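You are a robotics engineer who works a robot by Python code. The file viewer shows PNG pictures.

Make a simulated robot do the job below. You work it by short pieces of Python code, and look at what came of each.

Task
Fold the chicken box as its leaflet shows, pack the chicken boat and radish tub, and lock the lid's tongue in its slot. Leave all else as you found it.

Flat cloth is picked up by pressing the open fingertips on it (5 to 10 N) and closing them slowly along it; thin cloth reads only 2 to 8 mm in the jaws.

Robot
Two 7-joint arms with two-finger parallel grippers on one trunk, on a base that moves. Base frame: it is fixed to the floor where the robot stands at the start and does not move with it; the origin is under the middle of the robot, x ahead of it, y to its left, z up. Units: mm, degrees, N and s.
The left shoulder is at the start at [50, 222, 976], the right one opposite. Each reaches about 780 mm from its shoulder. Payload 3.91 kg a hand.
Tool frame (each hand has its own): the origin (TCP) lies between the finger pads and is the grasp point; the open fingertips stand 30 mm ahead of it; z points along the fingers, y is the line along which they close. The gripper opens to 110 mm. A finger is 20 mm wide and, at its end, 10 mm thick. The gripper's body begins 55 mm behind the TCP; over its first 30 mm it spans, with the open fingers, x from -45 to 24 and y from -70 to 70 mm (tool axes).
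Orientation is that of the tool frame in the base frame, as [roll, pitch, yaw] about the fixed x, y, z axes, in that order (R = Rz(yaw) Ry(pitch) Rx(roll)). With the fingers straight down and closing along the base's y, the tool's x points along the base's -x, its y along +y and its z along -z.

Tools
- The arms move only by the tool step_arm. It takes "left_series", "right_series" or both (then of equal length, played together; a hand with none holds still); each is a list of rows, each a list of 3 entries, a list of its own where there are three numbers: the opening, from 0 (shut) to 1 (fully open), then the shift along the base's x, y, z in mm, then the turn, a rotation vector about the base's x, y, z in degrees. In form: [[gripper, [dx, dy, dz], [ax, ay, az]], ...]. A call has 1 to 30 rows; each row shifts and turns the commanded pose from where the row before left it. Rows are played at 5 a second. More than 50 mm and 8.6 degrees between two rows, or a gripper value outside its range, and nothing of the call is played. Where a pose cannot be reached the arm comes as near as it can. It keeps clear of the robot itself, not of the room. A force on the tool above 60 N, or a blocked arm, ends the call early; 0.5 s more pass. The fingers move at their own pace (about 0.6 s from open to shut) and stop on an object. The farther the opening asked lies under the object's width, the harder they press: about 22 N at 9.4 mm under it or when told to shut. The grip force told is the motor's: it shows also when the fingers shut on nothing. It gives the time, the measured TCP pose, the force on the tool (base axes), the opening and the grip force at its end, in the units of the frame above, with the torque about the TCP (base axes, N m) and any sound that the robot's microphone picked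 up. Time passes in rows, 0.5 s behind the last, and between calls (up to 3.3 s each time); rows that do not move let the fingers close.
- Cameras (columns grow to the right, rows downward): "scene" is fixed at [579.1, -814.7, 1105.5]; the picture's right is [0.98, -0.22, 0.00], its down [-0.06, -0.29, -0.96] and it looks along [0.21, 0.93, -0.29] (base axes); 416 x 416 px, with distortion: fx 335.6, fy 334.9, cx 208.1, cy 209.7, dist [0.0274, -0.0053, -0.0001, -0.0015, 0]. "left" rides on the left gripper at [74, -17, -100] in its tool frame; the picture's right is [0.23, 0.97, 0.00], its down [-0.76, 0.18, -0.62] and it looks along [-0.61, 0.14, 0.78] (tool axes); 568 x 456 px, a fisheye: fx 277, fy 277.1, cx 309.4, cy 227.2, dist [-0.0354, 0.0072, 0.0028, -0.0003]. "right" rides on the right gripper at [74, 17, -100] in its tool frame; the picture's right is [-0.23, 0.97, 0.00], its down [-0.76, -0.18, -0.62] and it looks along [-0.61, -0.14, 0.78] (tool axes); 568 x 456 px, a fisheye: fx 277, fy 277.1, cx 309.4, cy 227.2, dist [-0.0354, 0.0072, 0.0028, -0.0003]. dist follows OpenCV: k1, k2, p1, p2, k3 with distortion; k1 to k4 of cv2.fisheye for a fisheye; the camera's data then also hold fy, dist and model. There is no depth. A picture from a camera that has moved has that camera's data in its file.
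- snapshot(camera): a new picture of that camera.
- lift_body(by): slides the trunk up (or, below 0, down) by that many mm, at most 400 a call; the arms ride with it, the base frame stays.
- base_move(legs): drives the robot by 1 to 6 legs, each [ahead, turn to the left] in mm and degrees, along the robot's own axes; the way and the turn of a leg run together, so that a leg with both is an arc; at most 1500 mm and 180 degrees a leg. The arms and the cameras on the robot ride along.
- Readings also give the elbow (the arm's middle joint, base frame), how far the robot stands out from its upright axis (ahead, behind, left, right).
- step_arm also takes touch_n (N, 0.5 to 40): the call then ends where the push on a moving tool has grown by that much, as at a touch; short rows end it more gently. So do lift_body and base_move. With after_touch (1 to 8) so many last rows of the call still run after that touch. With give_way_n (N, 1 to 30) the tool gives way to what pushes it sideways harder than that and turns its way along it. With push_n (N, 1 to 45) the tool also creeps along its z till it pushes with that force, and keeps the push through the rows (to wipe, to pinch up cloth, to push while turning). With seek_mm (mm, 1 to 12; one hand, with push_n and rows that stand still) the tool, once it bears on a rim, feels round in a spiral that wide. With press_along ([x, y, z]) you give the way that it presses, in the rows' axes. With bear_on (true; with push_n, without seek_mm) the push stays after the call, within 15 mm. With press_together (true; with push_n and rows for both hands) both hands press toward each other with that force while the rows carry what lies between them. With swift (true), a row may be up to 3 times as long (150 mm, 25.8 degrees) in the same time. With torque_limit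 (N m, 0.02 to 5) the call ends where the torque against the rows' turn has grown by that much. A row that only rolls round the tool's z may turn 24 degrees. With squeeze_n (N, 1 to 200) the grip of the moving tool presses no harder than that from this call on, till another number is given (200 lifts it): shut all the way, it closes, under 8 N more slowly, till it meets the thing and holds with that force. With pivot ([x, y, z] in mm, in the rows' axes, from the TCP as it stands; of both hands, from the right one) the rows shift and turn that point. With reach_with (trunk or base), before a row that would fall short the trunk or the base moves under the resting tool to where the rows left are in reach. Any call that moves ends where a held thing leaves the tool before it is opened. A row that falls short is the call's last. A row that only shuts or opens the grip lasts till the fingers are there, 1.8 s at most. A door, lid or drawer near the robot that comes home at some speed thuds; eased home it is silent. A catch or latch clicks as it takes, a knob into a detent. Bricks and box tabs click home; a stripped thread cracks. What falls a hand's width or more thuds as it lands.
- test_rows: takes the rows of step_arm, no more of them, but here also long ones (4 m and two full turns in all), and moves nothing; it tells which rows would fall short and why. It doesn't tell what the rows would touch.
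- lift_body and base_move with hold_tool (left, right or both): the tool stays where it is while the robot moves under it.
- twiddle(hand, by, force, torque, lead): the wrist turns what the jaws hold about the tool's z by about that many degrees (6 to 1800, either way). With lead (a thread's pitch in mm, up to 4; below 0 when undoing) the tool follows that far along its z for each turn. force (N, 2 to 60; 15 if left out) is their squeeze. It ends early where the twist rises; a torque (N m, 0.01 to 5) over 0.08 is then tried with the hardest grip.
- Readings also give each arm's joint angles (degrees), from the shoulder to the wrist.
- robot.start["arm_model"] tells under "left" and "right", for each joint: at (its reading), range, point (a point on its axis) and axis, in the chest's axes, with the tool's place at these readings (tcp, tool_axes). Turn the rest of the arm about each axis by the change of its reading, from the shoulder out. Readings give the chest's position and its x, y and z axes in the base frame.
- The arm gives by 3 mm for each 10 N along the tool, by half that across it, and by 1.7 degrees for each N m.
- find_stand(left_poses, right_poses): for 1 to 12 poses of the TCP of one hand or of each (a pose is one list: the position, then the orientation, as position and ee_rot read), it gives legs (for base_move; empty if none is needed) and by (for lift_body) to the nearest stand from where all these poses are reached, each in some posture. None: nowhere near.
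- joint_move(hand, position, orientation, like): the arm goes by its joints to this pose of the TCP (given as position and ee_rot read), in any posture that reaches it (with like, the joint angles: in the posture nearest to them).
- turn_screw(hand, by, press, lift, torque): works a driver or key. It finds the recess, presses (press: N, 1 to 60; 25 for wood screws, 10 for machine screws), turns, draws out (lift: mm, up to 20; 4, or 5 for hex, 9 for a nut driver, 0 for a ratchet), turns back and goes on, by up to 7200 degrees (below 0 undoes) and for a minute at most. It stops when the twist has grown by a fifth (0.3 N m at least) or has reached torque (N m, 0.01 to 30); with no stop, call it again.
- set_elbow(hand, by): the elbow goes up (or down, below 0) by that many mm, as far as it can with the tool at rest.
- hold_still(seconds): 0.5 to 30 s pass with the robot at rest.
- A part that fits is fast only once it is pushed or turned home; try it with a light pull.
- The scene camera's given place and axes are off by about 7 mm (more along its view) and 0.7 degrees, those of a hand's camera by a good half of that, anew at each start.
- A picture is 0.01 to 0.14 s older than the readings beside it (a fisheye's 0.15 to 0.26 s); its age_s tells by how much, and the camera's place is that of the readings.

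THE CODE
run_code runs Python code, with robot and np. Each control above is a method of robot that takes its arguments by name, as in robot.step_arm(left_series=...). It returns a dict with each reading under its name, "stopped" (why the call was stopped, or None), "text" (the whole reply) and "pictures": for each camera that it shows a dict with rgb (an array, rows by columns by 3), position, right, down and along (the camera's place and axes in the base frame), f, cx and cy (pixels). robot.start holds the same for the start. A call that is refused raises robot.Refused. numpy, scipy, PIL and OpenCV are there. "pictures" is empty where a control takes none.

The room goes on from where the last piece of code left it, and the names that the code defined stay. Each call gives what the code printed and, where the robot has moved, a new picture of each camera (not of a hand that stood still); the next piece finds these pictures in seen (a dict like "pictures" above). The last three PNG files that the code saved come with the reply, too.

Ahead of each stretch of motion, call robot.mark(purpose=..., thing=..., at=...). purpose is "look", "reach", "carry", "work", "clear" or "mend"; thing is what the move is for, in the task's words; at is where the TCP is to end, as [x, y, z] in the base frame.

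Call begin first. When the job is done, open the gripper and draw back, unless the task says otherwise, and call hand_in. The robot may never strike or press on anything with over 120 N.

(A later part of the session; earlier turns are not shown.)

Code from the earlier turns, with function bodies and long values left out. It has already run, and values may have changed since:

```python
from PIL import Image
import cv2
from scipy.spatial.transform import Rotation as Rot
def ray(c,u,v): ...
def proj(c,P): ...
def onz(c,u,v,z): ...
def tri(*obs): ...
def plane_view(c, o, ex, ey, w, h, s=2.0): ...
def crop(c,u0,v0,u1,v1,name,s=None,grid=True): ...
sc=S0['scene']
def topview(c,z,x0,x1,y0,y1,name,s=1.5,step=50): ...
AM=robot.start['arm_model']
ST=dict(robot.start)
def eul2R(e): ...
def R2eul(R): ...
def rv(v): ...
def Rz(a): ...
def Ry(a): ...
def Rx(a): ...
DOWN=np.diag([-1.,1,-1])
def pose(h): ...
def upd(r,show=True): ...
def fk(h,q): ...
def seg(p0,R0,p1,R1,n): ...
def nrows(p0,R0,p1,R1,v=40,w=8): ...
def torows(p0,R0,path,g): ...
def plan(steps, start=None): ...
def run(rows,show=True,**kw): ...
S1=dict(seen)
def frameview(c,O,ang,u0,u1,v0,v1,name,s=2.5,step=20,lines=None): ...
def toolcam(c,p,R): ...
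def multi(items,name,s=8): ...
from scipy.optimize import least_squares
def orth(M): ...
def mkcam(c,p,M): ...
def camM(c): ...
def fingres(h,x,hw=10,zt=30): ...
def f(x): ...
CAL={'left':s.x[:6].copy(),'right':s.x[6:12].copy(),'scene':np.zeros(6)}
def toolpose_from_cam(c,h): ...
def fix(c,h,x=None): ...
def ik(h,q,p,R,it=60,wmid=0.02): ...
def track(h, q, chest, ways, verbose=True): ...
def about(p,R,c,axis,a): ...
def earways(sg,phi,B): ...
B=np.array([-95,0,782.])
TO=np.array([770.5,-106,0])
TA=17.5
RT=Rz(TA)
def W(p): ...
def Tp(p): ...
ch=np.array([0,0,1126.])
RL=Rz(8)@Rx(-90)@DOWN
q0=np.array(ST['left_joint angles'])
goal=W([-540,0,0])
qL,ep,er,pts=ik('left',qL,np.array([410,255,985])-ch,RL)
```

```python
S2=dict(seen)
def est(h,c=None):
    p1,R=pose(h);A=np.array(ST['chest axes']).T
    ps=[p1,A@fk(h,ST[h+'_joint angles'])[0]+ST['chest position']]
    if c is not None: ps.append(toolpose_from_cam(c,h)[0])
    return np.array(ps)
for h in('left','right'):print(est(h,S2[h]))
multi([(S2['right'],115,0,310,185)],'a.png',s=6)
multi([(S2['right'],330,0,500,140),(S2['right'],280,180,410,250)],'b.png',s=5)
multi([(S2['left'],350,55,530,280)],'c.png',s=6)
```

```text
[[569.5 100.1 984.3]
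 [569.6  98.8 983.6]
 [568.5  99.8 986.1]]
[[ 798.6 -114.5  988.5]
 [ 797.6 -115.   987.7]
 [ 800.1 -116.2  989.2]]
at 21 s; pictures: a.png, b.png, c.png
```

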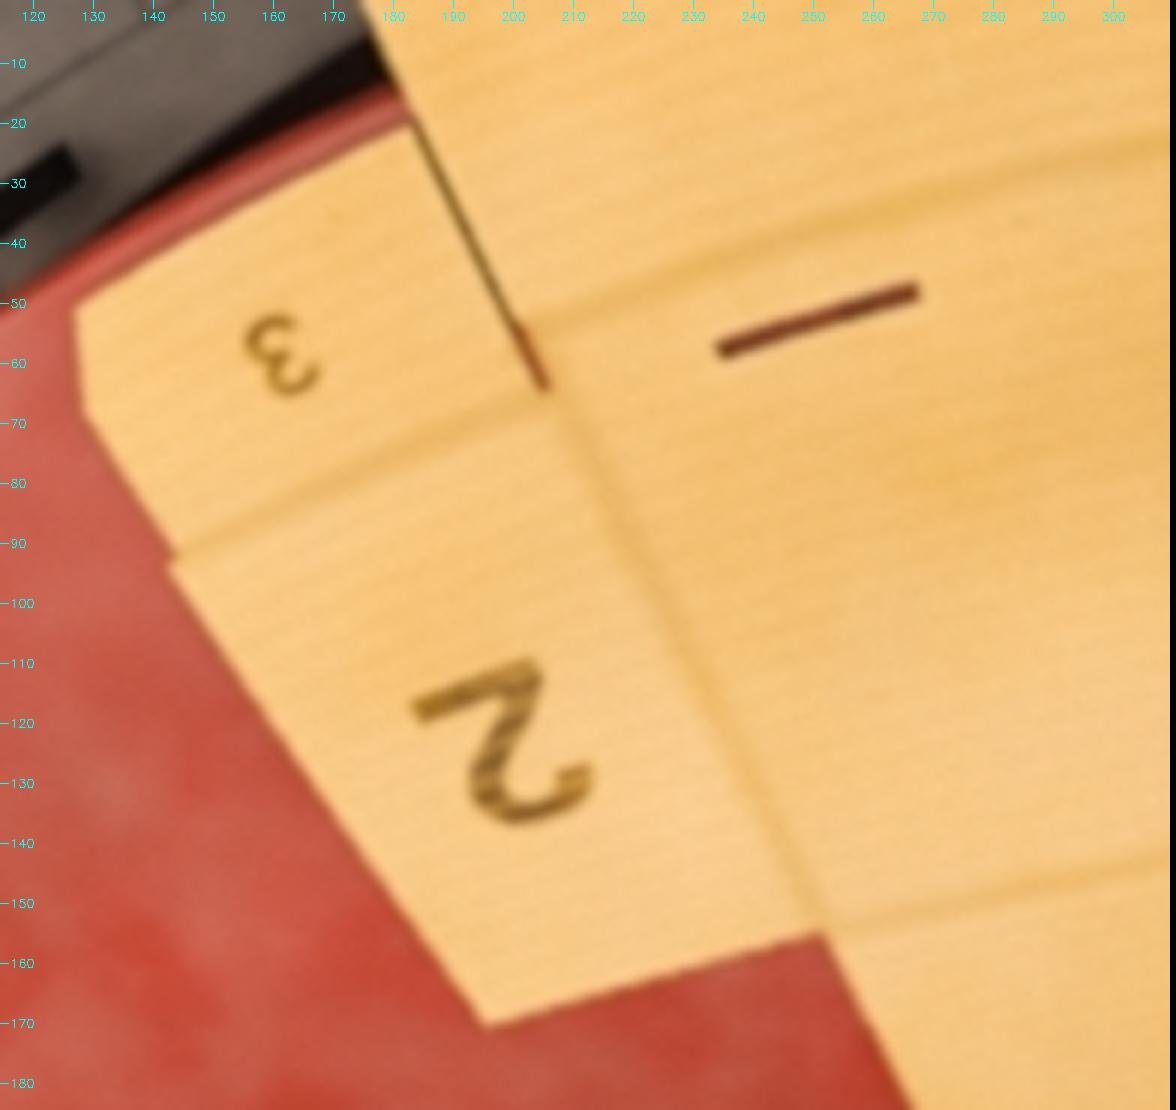

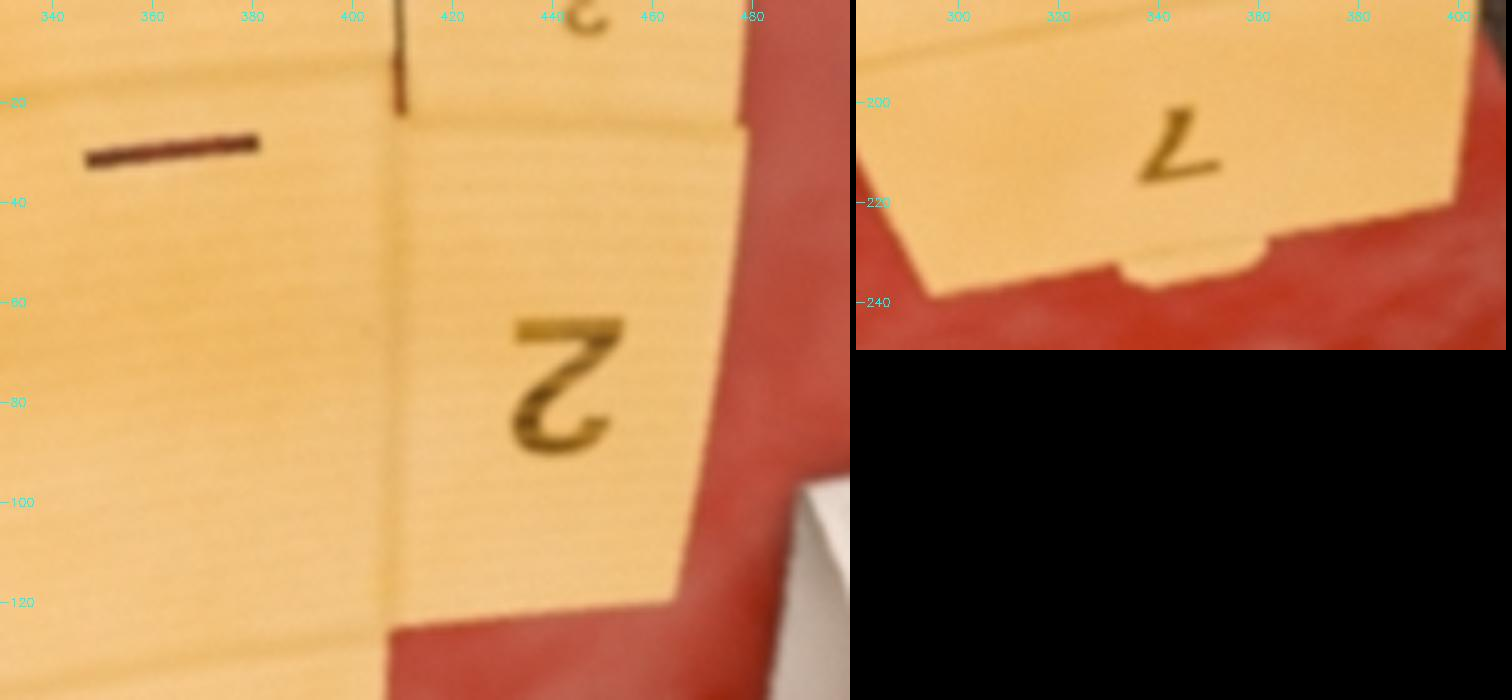

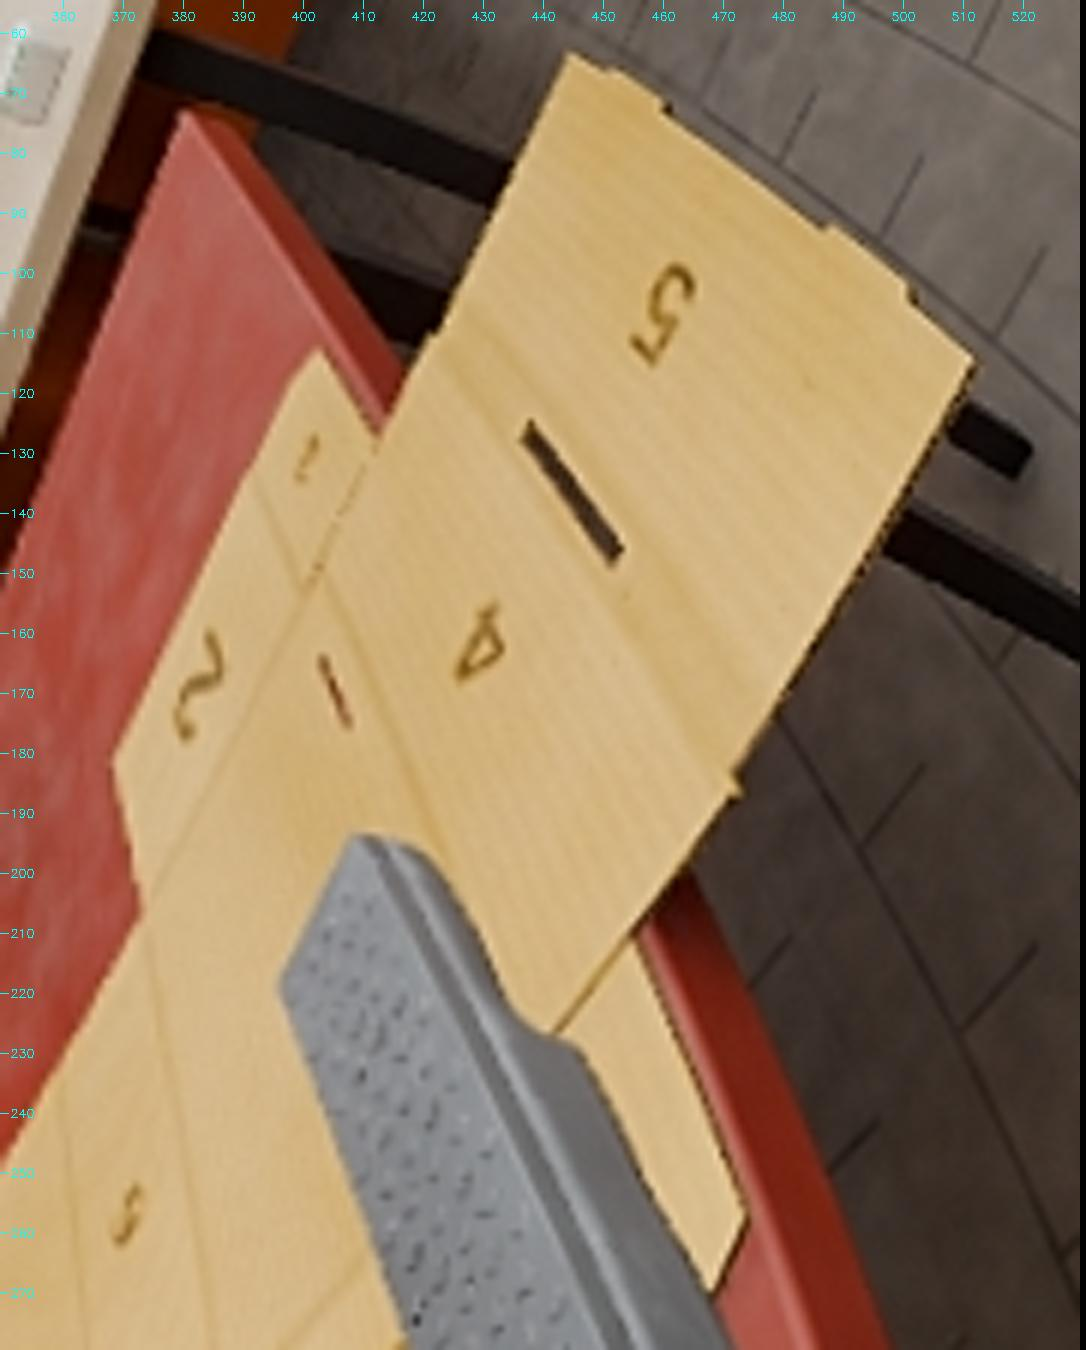

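```python
CMD={}
def sync(h,c=None):
    CMD[h]=(est(h,c).mean(0),pose(h)[1])
for h in('left','right'): sync(h,S2[h])
def brief(r=None):
    for h in('left','right'):
        p,R=pose(h)
        print(h[0],'T',Tp(p),'fk',Tp(est(h)[1]),'cmd',Tp(CMD[h][0]),'dR',RT.T@Rot.from_matrix(R@CMD[h][1].T).as_rotvec(degrees=True),'F',RT.T@ST[h+'_force'],'M',np.round(RT.T@ST[h+'_torque'],2).tolist(),'w',ST[h+'_grip_width'],ST[h+'_gripper_force'],'q',np.round(ST[h+'_joint angles']).astype(int).tolist())
    if r:
        known=('clock','left_','right_','trunk','robot x','stands','chest','left joints','right joints')
        print(' t',r.get('clock'),'stopped:',r['stopped'],[l for l in r['text'].split('\n') if not l.startswith(known)])
def toW(steps):
    out=[]
    for s in steps:
        s=dict(s)
        for h in('left','right'):
            if h in s:
                t=tuple(s[h])+(None,)*(3-len(s[h]))
                s[h]=(None if t[0] is None else W(t[0]),None if t[1] is None else RT@t[1],t[2])
        out.append(s)
    return out
def test(steps):
    rows=plan(toW(steps),CMD);n=len(next(iter(rows.values())))
    if n>30:
        rows=plan([dict(s,v=1000,w=60,n=1) for s in toW(steps)],CMD)
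    print(n,robot.test_rows(**rows)['text'])
def go(steps,show=True,**kw):
    st=toW(steps);rows=plan(st,CMD);r=run(rows,False,**kw)
    for k,v in rows.items():
        h=k.split('_')[0];p,R=CMD[h]
        for g,d,a in v: p=p+d;R=rv(a)@R
        CMD[h]=(p,R)
        if r['stopped'] or 'push_n' in kw or 'give_way_n' in kw: sync(h)
    if show: brief(r)
    return r
def cur(h): return Tp(CMD[h][0]),RT.T@CMD[h][1]
robot.mark(purpose='reach',thing='chicken box blank',at=list(W([95,0,812])))
go([dict(right=([95,0,826],Ry(-22)@DOWN),left=([-118,255,790],RL,0.5))])
r=go([dict(right=([95,0,800],None),v=2)],touch_n=4)
```

```text
l T [-117.7  253.8  789.9] fk [-117.8  254.3  788.8] cmd [-118.  255.  790.] dR [-0.3 -0.1 -0.4] F [ 0.1 -0.1  0.3] M [-0.01, 0.03, 0.03] w 55.0 0.0 q [17, 38, -21, 58, 135, -89, -21]
r T [ 93.9   1.2 825.8] fk [ 93.7   1.4 824.6] cmd [ 95.   0. 826.] dR [-0.1  0.2  0.3] F [-1.  -0.3  0.4] M [-0.02, -0.0, 0.0] w 109.8 0.0 q [76, -6, -91, 34, 66, -64, 46]
 t 22.0 stopped: None []
l T [-117.7  253.8  790. ] fk [-118.1  254.2  788.2] cmd [-118.  255.  790.] dR [-0.1 -0.  -0.3] F [ 0.   0.1 -0.3] M [0.03, 0.01, 0.0] w 55.0 0.1 q [16, 38, -21, 58, 135, -88, -21]
r T [ 95.    2.9 814.6] fk [ 94.5   0.8 813.4] cmd [ 94.7   1.8 814. ] dR [0. 0. 0.] F [-0.9  0.9  0.2] M [0.02, -0.01, 0.01] w 109.8 0.1 q [75, -7, -91, 32, 65, -62, 46]
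 t 24.0 stopped: stopped in row 8 (right hand): the force on the tool changed by as much as was asked; the commanded pose now lies on the row's line, as far along as the tool got ["stopped in row 8 (right hand): the force on the tool changed by as much as was asked; the commanded pose now lies on the row's line, as far along as the tool got"]
at 24 s; pictures: scene, right, left
```

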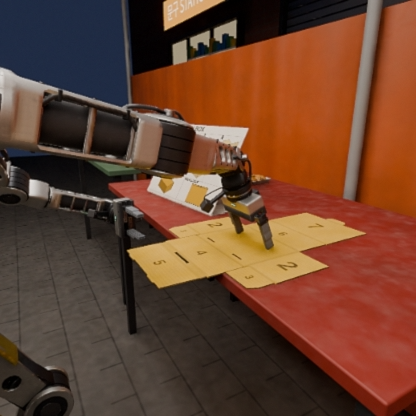

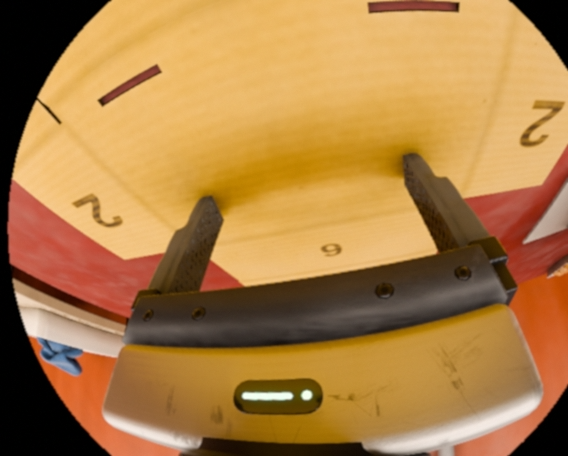

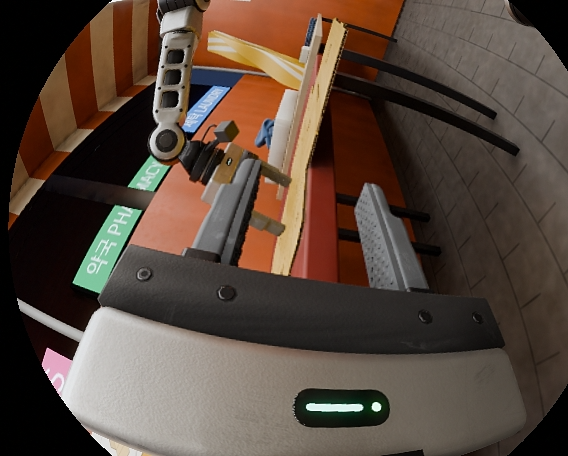

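```python
S3=dict(seen)
DIM=dict(W=105.5,D=158,Hs=88,ue=13,ub=156,Le=58,ev0=2.5,ev1=85,ec=9,el=20,Hf=86,Wf=107,S=16,Wi=103,Hi=84,Hb=89,Wb=105.5,Ll=149,Wl=107,Lt=25,Wt=31,su=17.5,sv0=40,sv1=76,tu=6.5,tv=32)
ANG0=dict(u=0.,v=0.,yaw=0.,z=782.,pitch=0.,roll=0.,sl=0.,sr=0.,el=0.,er=0.,f=0.,s=0.,i=0.,b=0.,l=0.,t=0.)
def frames(A,d=None):
    d=d or DIM
    def ch(F,c,ax,a):
        R,t=F;D=rv(np.array(ax,float)*a);c=np.array(c,float);return R@D,t+R@(c-D@c)
    F={'base':(Rz(A['yaw'])@Ry(A['pitch'])@Rx(A['roll']),np.array([A['u'],A['v'],A['z']]))}
    hz=d.get('hz',0)
    for n,sg in(('l',1),('r',-1)):
        F['s'+n]=ch(F['base'],[0,sg*d['W'],hz],[sg,0,0],A['s'+n]);F['e'+n]=ch(F['s'+n],[d['ue'],0,hz],[0,1,0],A['e'+n])
    F['f']=ch(F['base'],[0,0,hz],[0,1,0],A['f']);F['s']=ch(F['f'],[-d['Hf'],0,hz],[0,1,0],A['s']);F['i']=ch(F['s'],[-d['Hf']-d['S'],0,hz],[0,1,0],A['i'])
    F['b']=ch(F['base'],[d['D'],0,hz],[0,-1,0],A['b']);F['l']=ch(F['b'],[d['D']+d['Hb'],0,hz],[0,-1,0],A['l']);F['t']=ch(F['l'],[d['D']+d['Hb']+d['Ll'],0,hz],[0,-1,0],A['t'])
    return F
def feats(d=None):
    d=d or DIM;P={};uL=d['D']+d['Hb']+d['Ll'];ui=-d['Hf']-d['S']-d['Hi']
    for n,g in(('L',1),('R',-1)):
        s='s'+n.lower();e='e'+n.lower();w=d['W']
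        P.update({'slotI'+n:('base',d['su'],g*d['sv0']),'slotO'+n:('base',d['su'],g*d['sv1']),'baseF'+n:('base',0,g*w),'baseB'+n:('base',d['ub'],g*w),'notch'+n:('base',d['ue'],g*(w+d['ev0']/2)),
         'sideB'+n:(s,d['ub'],g*(w+d['Hs'])),'sideF'+n:(s,d['ue'],g*(w+d['Hs'])),'side0'+n:(s,d['ue'],g*w),
         'ear0'+n:(e,d['ue'],g*(w+d['ev0'])),'earA'+n:(e,d['ue']-d['Le'],g*(w+d['ev0'])),'earB'+n:(e,d['ue']-d['Le'],g*(w+d['ev1']-d['ec'])),'earC'+n:(e,d['ue']-d['Le']+d['el'],g*(w+d['ev1'])),'earD'+n:(e,d['ue'],g*(w+d['ev1'])),
         'f0'+n:('f',0,g*d['Wf']),'fT'+n:('f',-d['Hf'],g*d['Wf']),'s0'+n:('s',-d['Hf'],g*d['Wi']),'s1'+n:('s',-d['Hf']-d['S'],g*d['Wi']),'ts'+n:('s',-d['Hf']-d['tu'],g*d['tv']),'iE'+n:('i',ui,g*d['Wi']),
         'b0'+n:('b',d['D'],g*d['Wb']),'bT'+n:('b',d['D']+d['Hb'],g*d['Wb']),'l0'+n:('l',d['D']+d['Hb'],g*d['Wl']),'lid'+n:('l',uL,g*d['Wl']),'t0'+n:('l',uL,g*d['Wt']),'t1'+n:('t',uL+d['Lt']*.5,g*d['Wt']),'t2'+n:('t',uL+d['Lt'],g*(d['Wt']-9))})
    return P
def pts3(A,d=None):
    F=frames(A,d);return {k:F[p][0]@np.array([u,v,0.])+F[p][1] for k,(p,u,v) in feats(d).items()}
OUT=[['baseFL','baseFR','baseBR','baseBL','baseFL'],['f0L','fTL','fTR','f0R'],['s0L','s1L','s1R','s0R'],['tsL','tsR'],['s1L','iEL','iER','s1R'],['b0L','bTL','bTR','b0R'],['l0L','lidL','lidR','l0R'],['t0L','t1L','t2L','t2R','t1R','t0R']]
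for n in'LR': OUT+=[[a+n for a in x] for x in(['slotI','slotO'],['side0','sideF','sideB','baseB'],['ear0','earA','earB','earC','earD'])]
def overlay(c,A,name,box=None,s=None,extra=None,ret=False,gain=1):
    H_,W_=c['rgb'].shape[:2];u0,v0,u1,v1=box or(0,0,W_,H_);s=s or max(1,int(1200/max(u1-u0,v1-v0)))
    c2=dict(c);c2['rgb']=(255*(c['rgb']/255.)**(1/gain)).astype(np.uint8)
    crop(c2,u0,v0,u1,v1,'/tmp/_x.bmp',s=s);im=np.array(Image.open('/tmp/_x.bmp'))
    lines=[]
    if A is not None: P=pts3(A);lines=[[P[k] for k in ln] for ln in OUT]
    for ln in lines+(extra or []):
        for a,b in zip(ln,ln[1:]):
            q=proj(c,[W(np.array(a)+(np.array(b)-a)*t) for t in np.linspace(0,1,12)]);q=((q-[u0,v0]+.5)*s*16).astype(np.int32)
            cv2.polylines(im,[q],False,(0,120,255),1,cv2.LINE_AA,4)
    if ret:return im
    Image.fromarray(im).save(name)
OBS=[(S2['right'],'right',dict(earAR=(183,20),earBR=(127,50.5),earCR=(128.3,68.5),sideFR=(142.3,93.5),sideBR=(195.3,171),baseBR=(251.5,154.7),notchR=(205.5,64.7),slotOR=(233.8,58.2),slotIR=(267.7,47.7),slotIL=(346.7,31.7),slotOL=(381.4,28),notchL=(409.7,23),sideFL=(479,25),sideBL=(464.6,119.8),baseBL=(407.4,125.4),lidR=(294.4,239.2),lidL=(399.2,220.2),t0R=(332,232),t0L=(361.6,227))),
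(S1['right'],'right',dict(earAR=(229.7,86.7),earBR=(186,103.7),earCR=(186.7,116.7),sideFR=(197,134),sideBR=(233.5,188.3),baseBR=(276.7,177.3),slotOR=(266.5,113),slotIR=(289.7,107),slotIL=(344,94.7),slotOL=(368.3,90.3),sideFL=(441.5,79),sideBL=(435.5,146.5),baseBL=(390.8,154),earAL=(386.8,49.7),earBL=(435,46.2),earCL=(441,57.7),lidR=(306.7,238.8),lidL=(391,222.8),fTR=(219.3,61.7),fTL=(382.3,22.5),tsR=(272.3,39.7),tsL=(323,27.5))),
(S2['left'],'left',dict(iER=(444.3,63),iEL=(511.7,114),fTR=(421,110),fTL=(473,186),tsR=(437,126),tsL=(452.5,147.5),earBR=(402.7,112.3),sideBR=(368.2,181.5),baseBR=(373.2,207),slotOR=(403,163.7),slotIR=(407.7,175.7),earBL=(473.8,257),earCL=(468,269.7))),
(sc,'scene',{k:(115+a/6-.5,195+b/6-.5) for k,(a,b) in dict(iEL=(68,332),iER=(265,561),fTR=(555,498),tsL=(367,345),tsR=(436,408),slotOL=(557,257),slotIL=(596,283),slotIR=(706,353),slotOR=(757,388),earBR=(790,560),earCR=(866,556),sideFR=(962,535),sideBR=(1285,429),baseBR=(1106,339),lidR=(1509,231),lidL=(1146,104),sideBL=(683,131),baseBL=(779,182),earBL=(324,207)).items()})]
OBS.append((S3['right'],'right',{}))
multi([(S3['right'],30,55,175,135),(S3['right'],360,0,470,30)],'a.png',s=6)
multi([(S3['right'],110,235,200,275),(S3['right'],500,160,568,300)],'b.png',s=8)
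multi([(S3['left'],255,10,370,285)],'c.png',s=5)
```

```text
at 24 s; pictures: a.png, b.png, c.png
```

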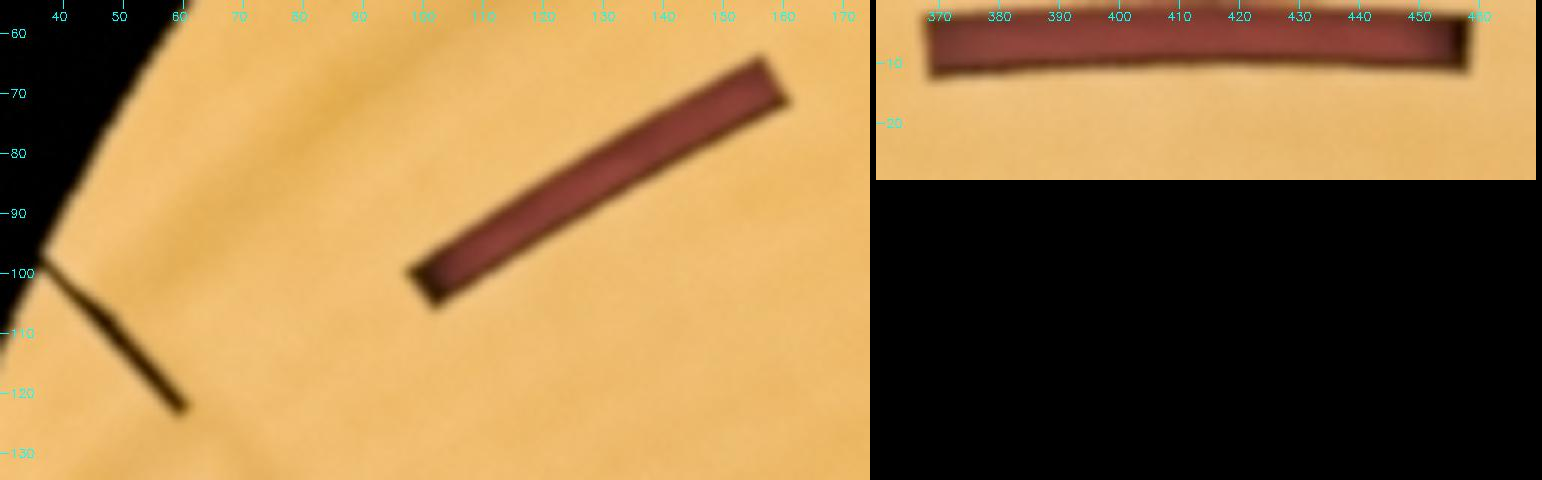

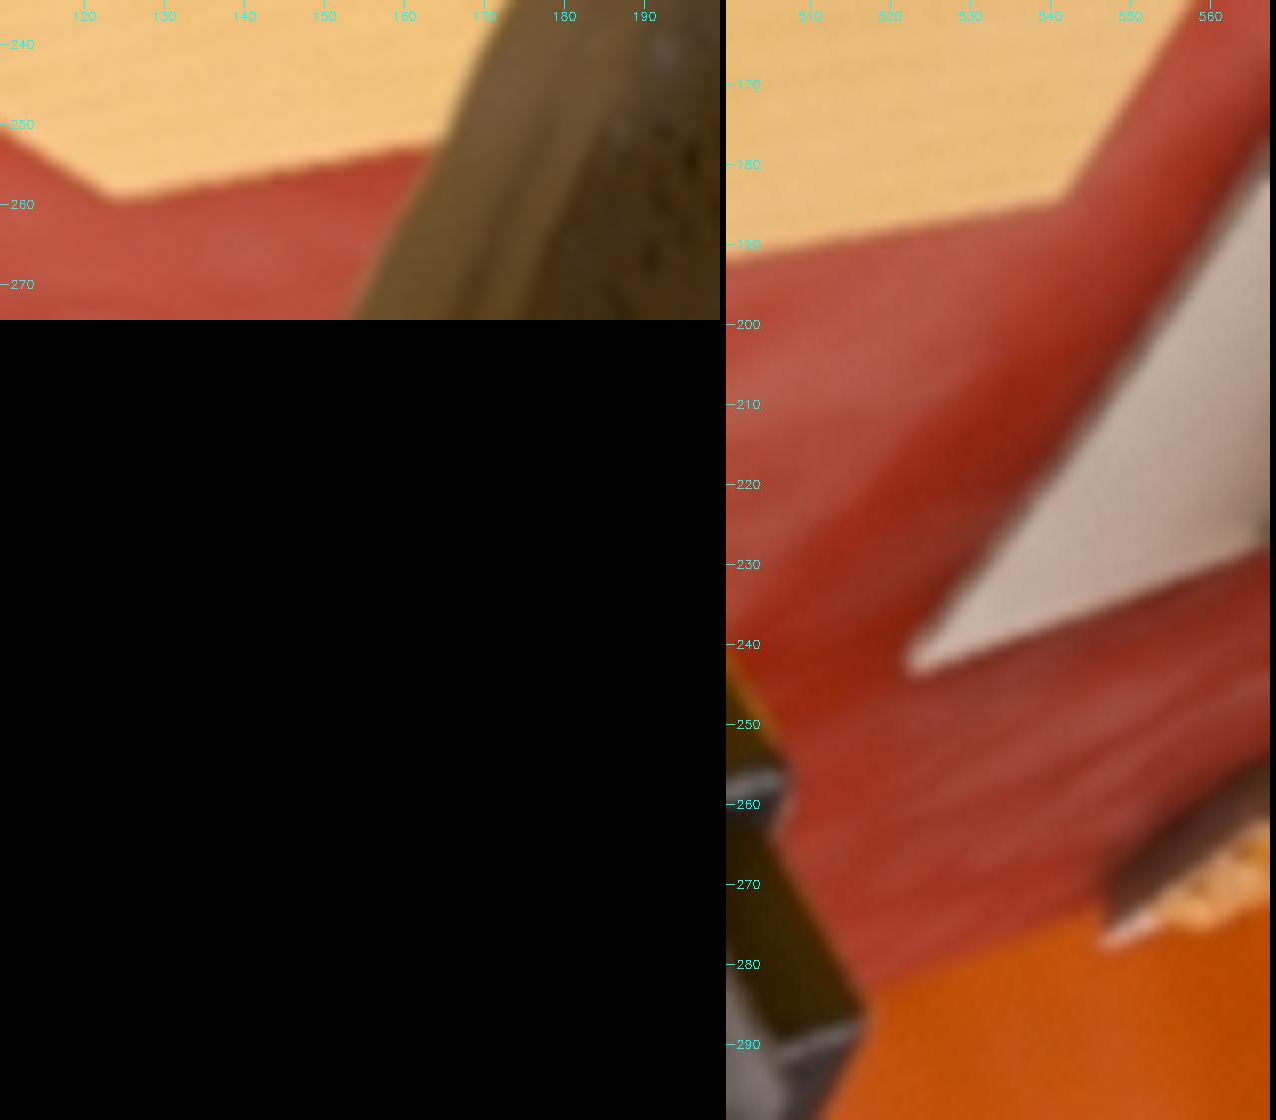

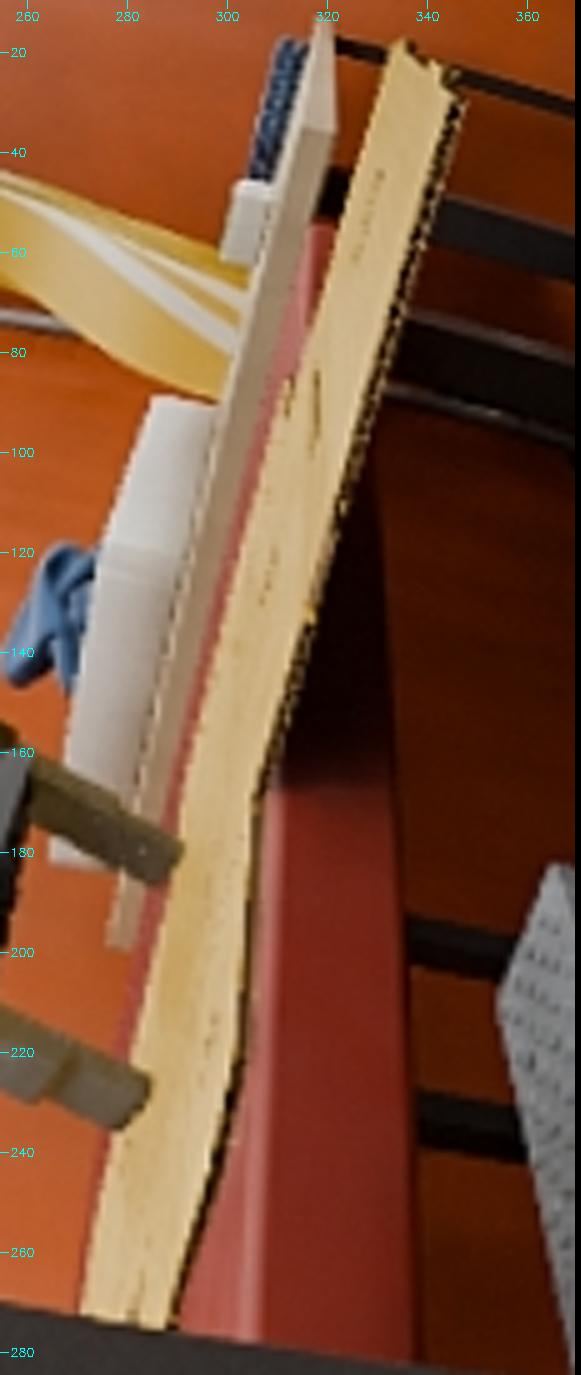

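```python
OBS[4]=(S3['right'],'right',dict(slotOR=(99.5,103),slotIR=(158.7,67.5),notchR=(60.3,123.3),slotIL=(367.8,7.2),slotOL=(458.5,7),sideBR=(123.7,259.7),sideBL=(542,184.5)))
OBS=OBS[:5]+[(S3['left'],'left',dict(iEL=(345,29),iER=(333,17.5),fTL=(315.7,132.5),earAL=(304.5,169),earBL=(301.5,220)))]
dk=['W','Hs','ue','ub','Le','ev1','ec','el','Hf','Wf','Wi','Hi','Ll','Wl','Wt','sv0','sv1','tu','tv'];ak=['u','v','yaw','z','sl','sr','f','b','i']
D0=dict(DIM)
def unpack(x):
    d=dict(D0);A=dict(ANG0);i=0
    for k in dk:d[k]+=x[i];i+=1
    for k in ak:A[k]+=x[i];i+=1
    cal={'left':x[i:i+6],'right':x[i+6:i+12],'scene':x[i+12:i+18]};i+=18
    return d,A,cal,x[i:].reshape(-1,3)
def f(x,raw=False):
    d,A,cal,dp=unpack(x);P=pts3(A,d);r=[]
    for (c,h,ob),e in zip(OBS,dp):
        cc=fix(c,h,cal[h]);cc['position']=cc['position']+e
        r.append((proj(cc,[W(P[k]) for k in ob])-np.array(list(ob.values()))).ravel())
    if raw:return r
    return np.r_[np.concatenate(r)/.5,fingres('left',cal['left'],9.43,30)/.5,fingres('right',cal['right'],9.43,30)/.5,
      cal['left']/[3,3,3,.3,.3,.3],cal['right']/[3,3,3,.3,.3,.3],cal['scene']/[5,7,5,.5,.5,.5],dp.ravel()/1.2,x[:len(dk)]/5,(A['z']-782)/1,np.array([A[k] for k in ak[4:]])/2]
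s=least_squares(f,np.zeros(len(dk)+len(ak)+18+3*len(OBS)),loss='soft_l1')
d,A,cal,dp=unpack(s.x)
rd=lambda d:{k:round(float(v),1) for k,v in d.items()}
print(rd(d));print(rd(A));print({k:np.round(v,2).tolist() for k,v in cal.items()});print(dp)
print([round(float(np.abs(r).max()),1) for r in f(s.x,True)],[round(float(r.std()),2) for r in f(s.x,True)])
DIM.update(d);CAL.update({k:v.copy() for k,v in cal.items()});AB=dict(A)
frameview(fix(S2['right'],'right'),W([A['u'],A['v'],A['z']]),TA+A['yaw'],-60,440,-210,210,'t.png',s=2.5)
frameview(fix(S2['left'],'left'),W([A['u'],A['v'],A['z']+1.5]),TA+A['yaw'],-210,40,-210,210,'t2.png',s=3)
overlay(fix(S3['left'],'left'),A,'c.png',(255,10,370,285),5,extra=[[[-50,-400,780],[-50,300,780]]])
```

```text
{'W': 106.7, 'D': 158.0, 'Hs': 88.9, 'ue': 13.2, 'ub': 158.6, 'Le': 58.8, 'ev0': 2.5, 'ev1': 85.4, 'ec': 10.2, 'el': 19.6, 'Hf': 87.4, 'Wf': 108.2, 'S': 16.0, 'Wi': 101.2, 'Hi': 84.5, 'Hb': 89.0, 'Wb': 105.5, 'Ll': 152.1, 'Wl': 108.2, 'Lt': 25.0, 'Wt': 29.9, 'su': 17.5, 'sv0': 40.4, 'sv1': 76.8, 'tu': 5.6, 'tv': 32.2}
{'u': -2.5, 'v': 1.8, 'yaw': -0.5, 'z': 782.4, 'pitch': 0.0, 'roll': 0.0, 'sl': -0.2, 'sr': 0.1, 'el': 0.0, 'er': 0.0, 'f': -0.4, 's': 0.0, 'i': 0.7, 'b': 0.1, 'l': 0.0, 't': 0.0}
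{'left': [-1.34, -0.93, 1.75, -0.29, -0.14, -0.15], 'right': [1.56, 2.58, -2.53, -0.03, -0.04, 0.26], 'scene': [5.36, -3.74, -0.58, -0.01, 0.0, -0.14]}
[[ 0.1  1.5  0. ]
 [-1.3 -1.4 -0.2]
 [ 1.8  2.1 -0.7]
 [ 0.2 -0.1 -0. ]
 [-1.1 -1.8  0.2]
 [ 0.4  0.   0.2]]
[0.7, 1.7, 4.1, 0.8, 0.6, 0.5] [0.31, 0.47, 0.91, 0.34, 0.27, 0.29]
at 24 s; pictures: t.png, t2.png, c.png
```

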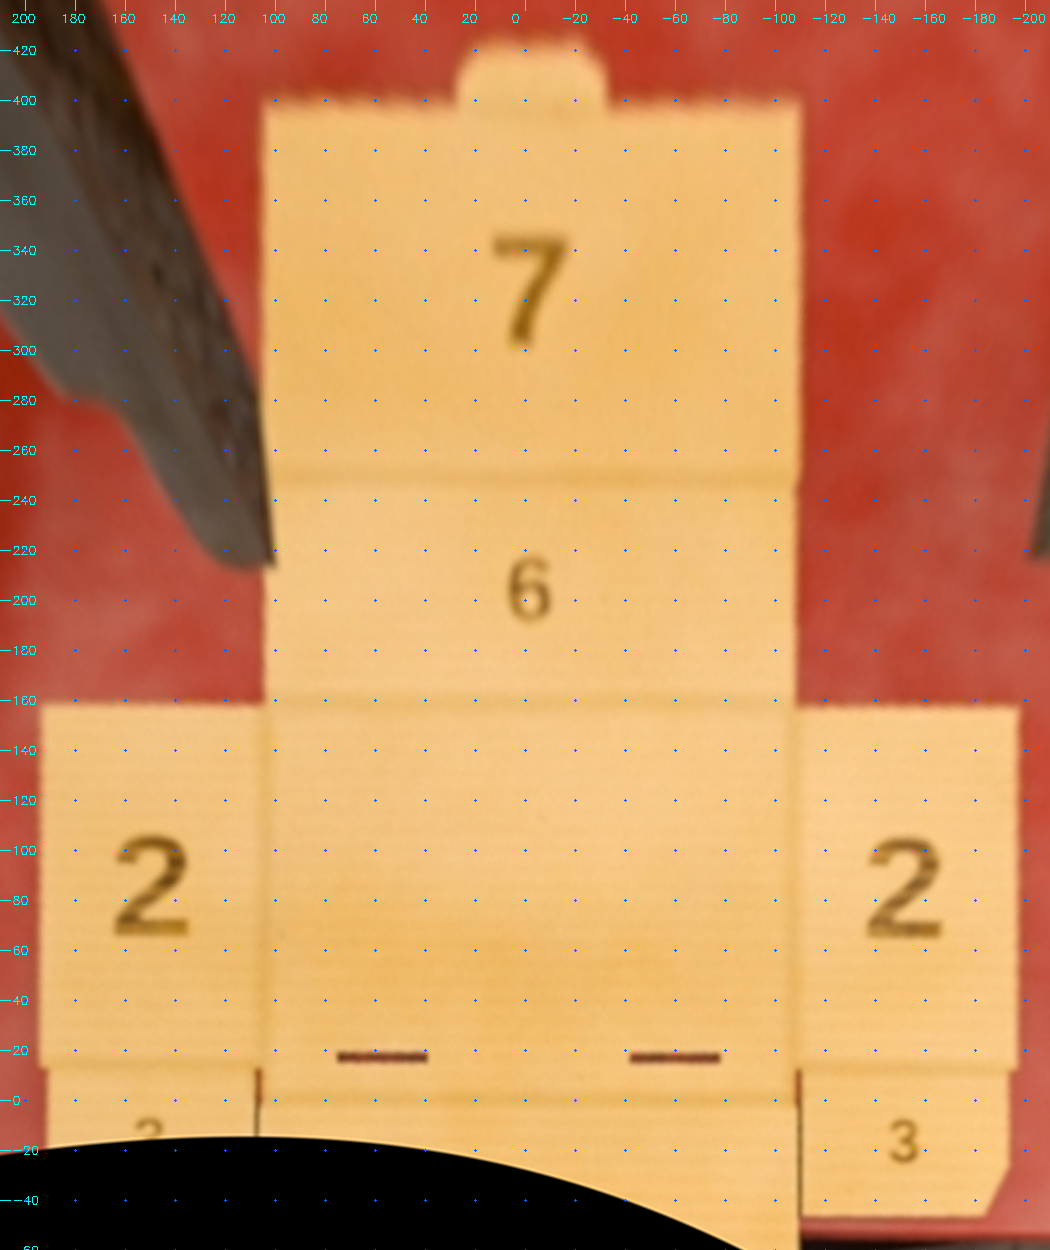

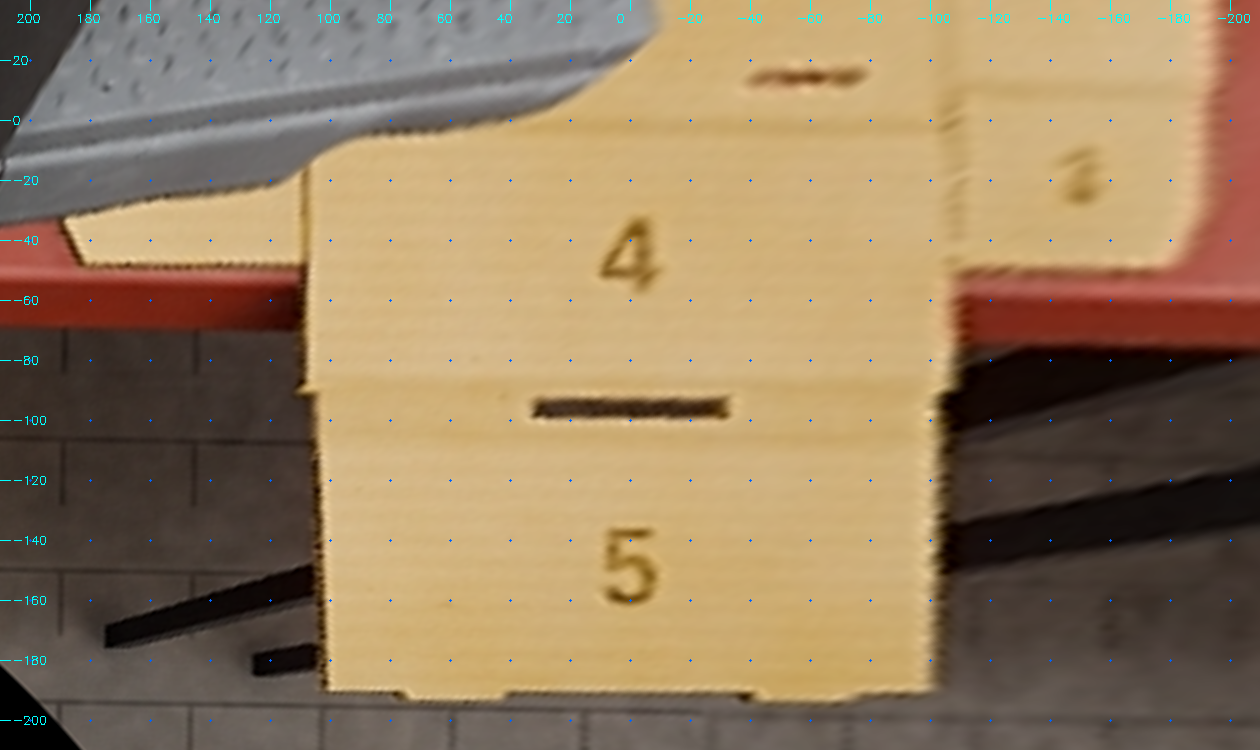

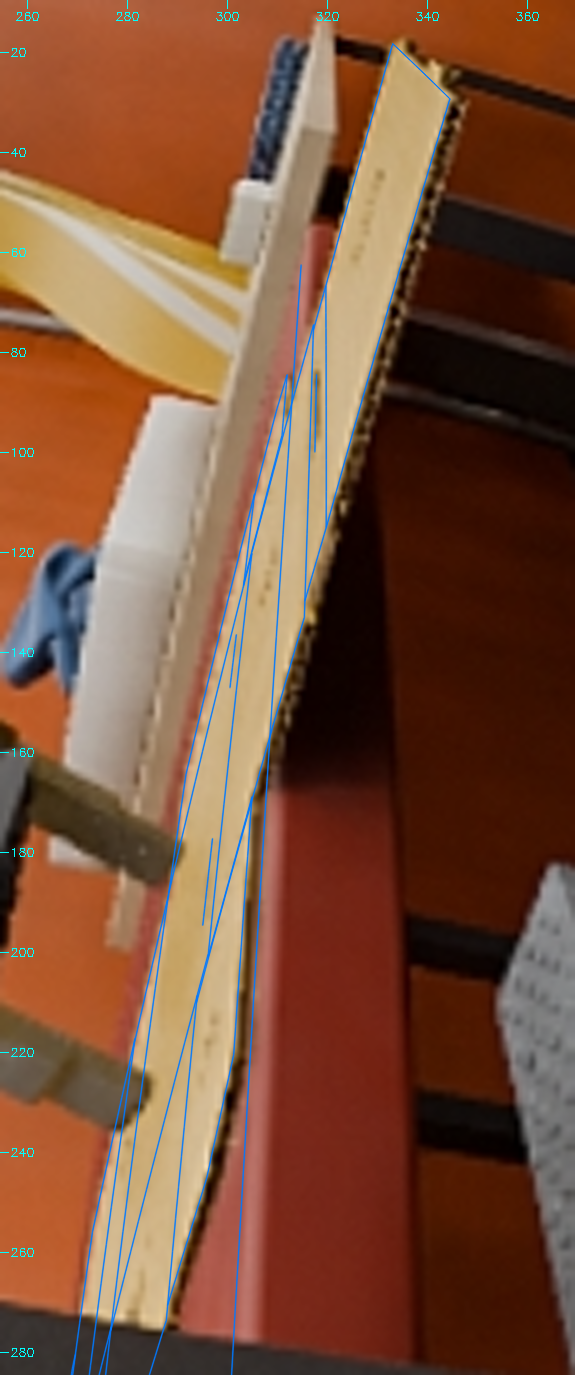

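```python
DIM.update(D=159.5,Hb=90,Ll=149.5)
robot.mark(purpose='work',thing='chicken box blank',at=list(W([5,1,813])))
p,R=cur('right')
r=go([dict(right=(p+[-90,0,0],None),v=12)],push_n=6,press_along=[0,0,-1])
```

```text
l T [-117.9  253.8  790.2] fk [-118.3  254.2  788.4] cmd [-118.  255.  790.] dR [-0.1 -0.  -0.3] F [-0.6  0.4  0.1] M [-0.03, 0.01, -0.01] w 55.0 0.2 q [16, 38, -21, 58, 135, -88, -21]
r T [  6.6   1.3 814.5] fk [  6.6   0.1 813.2] cmd [  6.6   0.7 813.9] dR [0. 0. 0.] F [1.7 0.2 6.5] M [0.02, -0.05, 0.02] w 109.8 0.1 q [74, 9, -94, 73, 55, -71, 71]
 t 26.1 stopped: None []
at 26 s; pictures: scene, right
```

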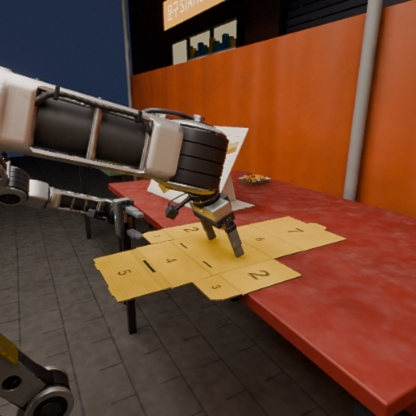

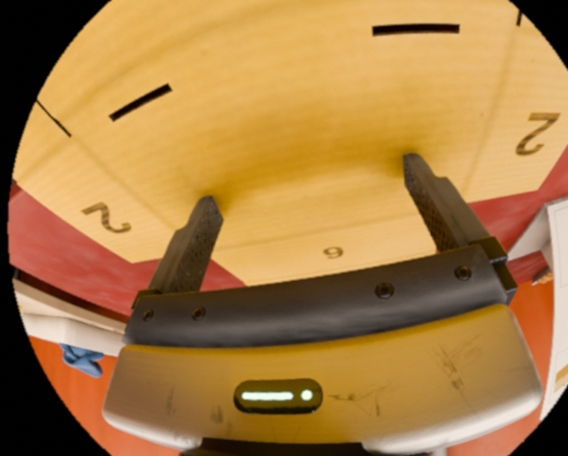

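```python
def snap(*names):
    out={}
    for n in names or('scene','left','right'):
        r=robot.snapshot(camera=n);out[n]=fix(r['pictures'][n],n)
        if n!='scene':
            pc=toolpose_from_cam(r['pictures'][n],n)[0];e=est(n)
            out[n]['position']=out[n]['position']+(0.25*pc+0.35*e[0]+0.4*(e[1]+[0,0,.6]))-pc
    return out
def fitA(obs,keys,A0,sig=None):
    def f(x,raw=False):
        A=dict(A0)
        for k,a in zip(keys,x):A[k]+=a
        P=pts3(A);r=[]
        for c,ob in obs:
            for k,uv in (ob.items() if isinstance(ob,dict) else ob):
                if '-' in k:
                    a,b=k.split('-')[:2];o,d=ray(c,*uv);n=np.cross(W(P[a])-o,W(P[b])-o);r.append([n@d/np.linalg.norm(n)*c['f']])
                else: r.append(proj(c,W(P[k]))[0]-uv)
        if raw:return r
        return np.r_[np.concatenate(r)/.7,x/np.array([(sig or {}).get(k,50) for k in keys])]
    s=least_squares(f,np.zeros(len(keys)),loss='soft_l1');A=dict(A0)
    for k,a in zip(keys,s.x):A[k]+=a
    print(rd(A));print('res',[np.round(r,1).tolist() for r in f(s.x,True)]);return A
C=snap()
AB=fitA([(C['right'],dict(slotOR=(111,118.5),slotIR=(169.5,87),slotIL=(372.5,31),slotOL=(459.5,28.5),notchR=(70.5,136),notchL=(519,26),sideBR=(132,263),sideBL=(537.5,190)))],['u','v','yaw'],dict(AB,u=-85))
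overlay(C['scene'],AB,'a.png',(80,190,360,320))
overlay(C['left'],AB,'b.png',(220,0,420,290))
```

```text
{'u': -80.2, 'v': 3.5, 'yaw': -0.5, 'z': 782.4, 'pitch': 0.0, 'roll': 0.0, 'sl': -0.2, 'sr': 0.1, 'el': 0.0, 'er': 0.0, 'f': -0.4, 's': 0.0, 'i': 0.7, 'b': 0.1, 'l': 0.0, 't': 0.0}
res [[-0.3, -0.1], [0.7, -0.5], [0.2, -0.1], [-0.2, 0.1], [0.3, 0.7], [-1.1, -0.1], [-0.8, 0.5], [0.0, -0.3]]
at 26 s; pictures: a.png, b.png
```

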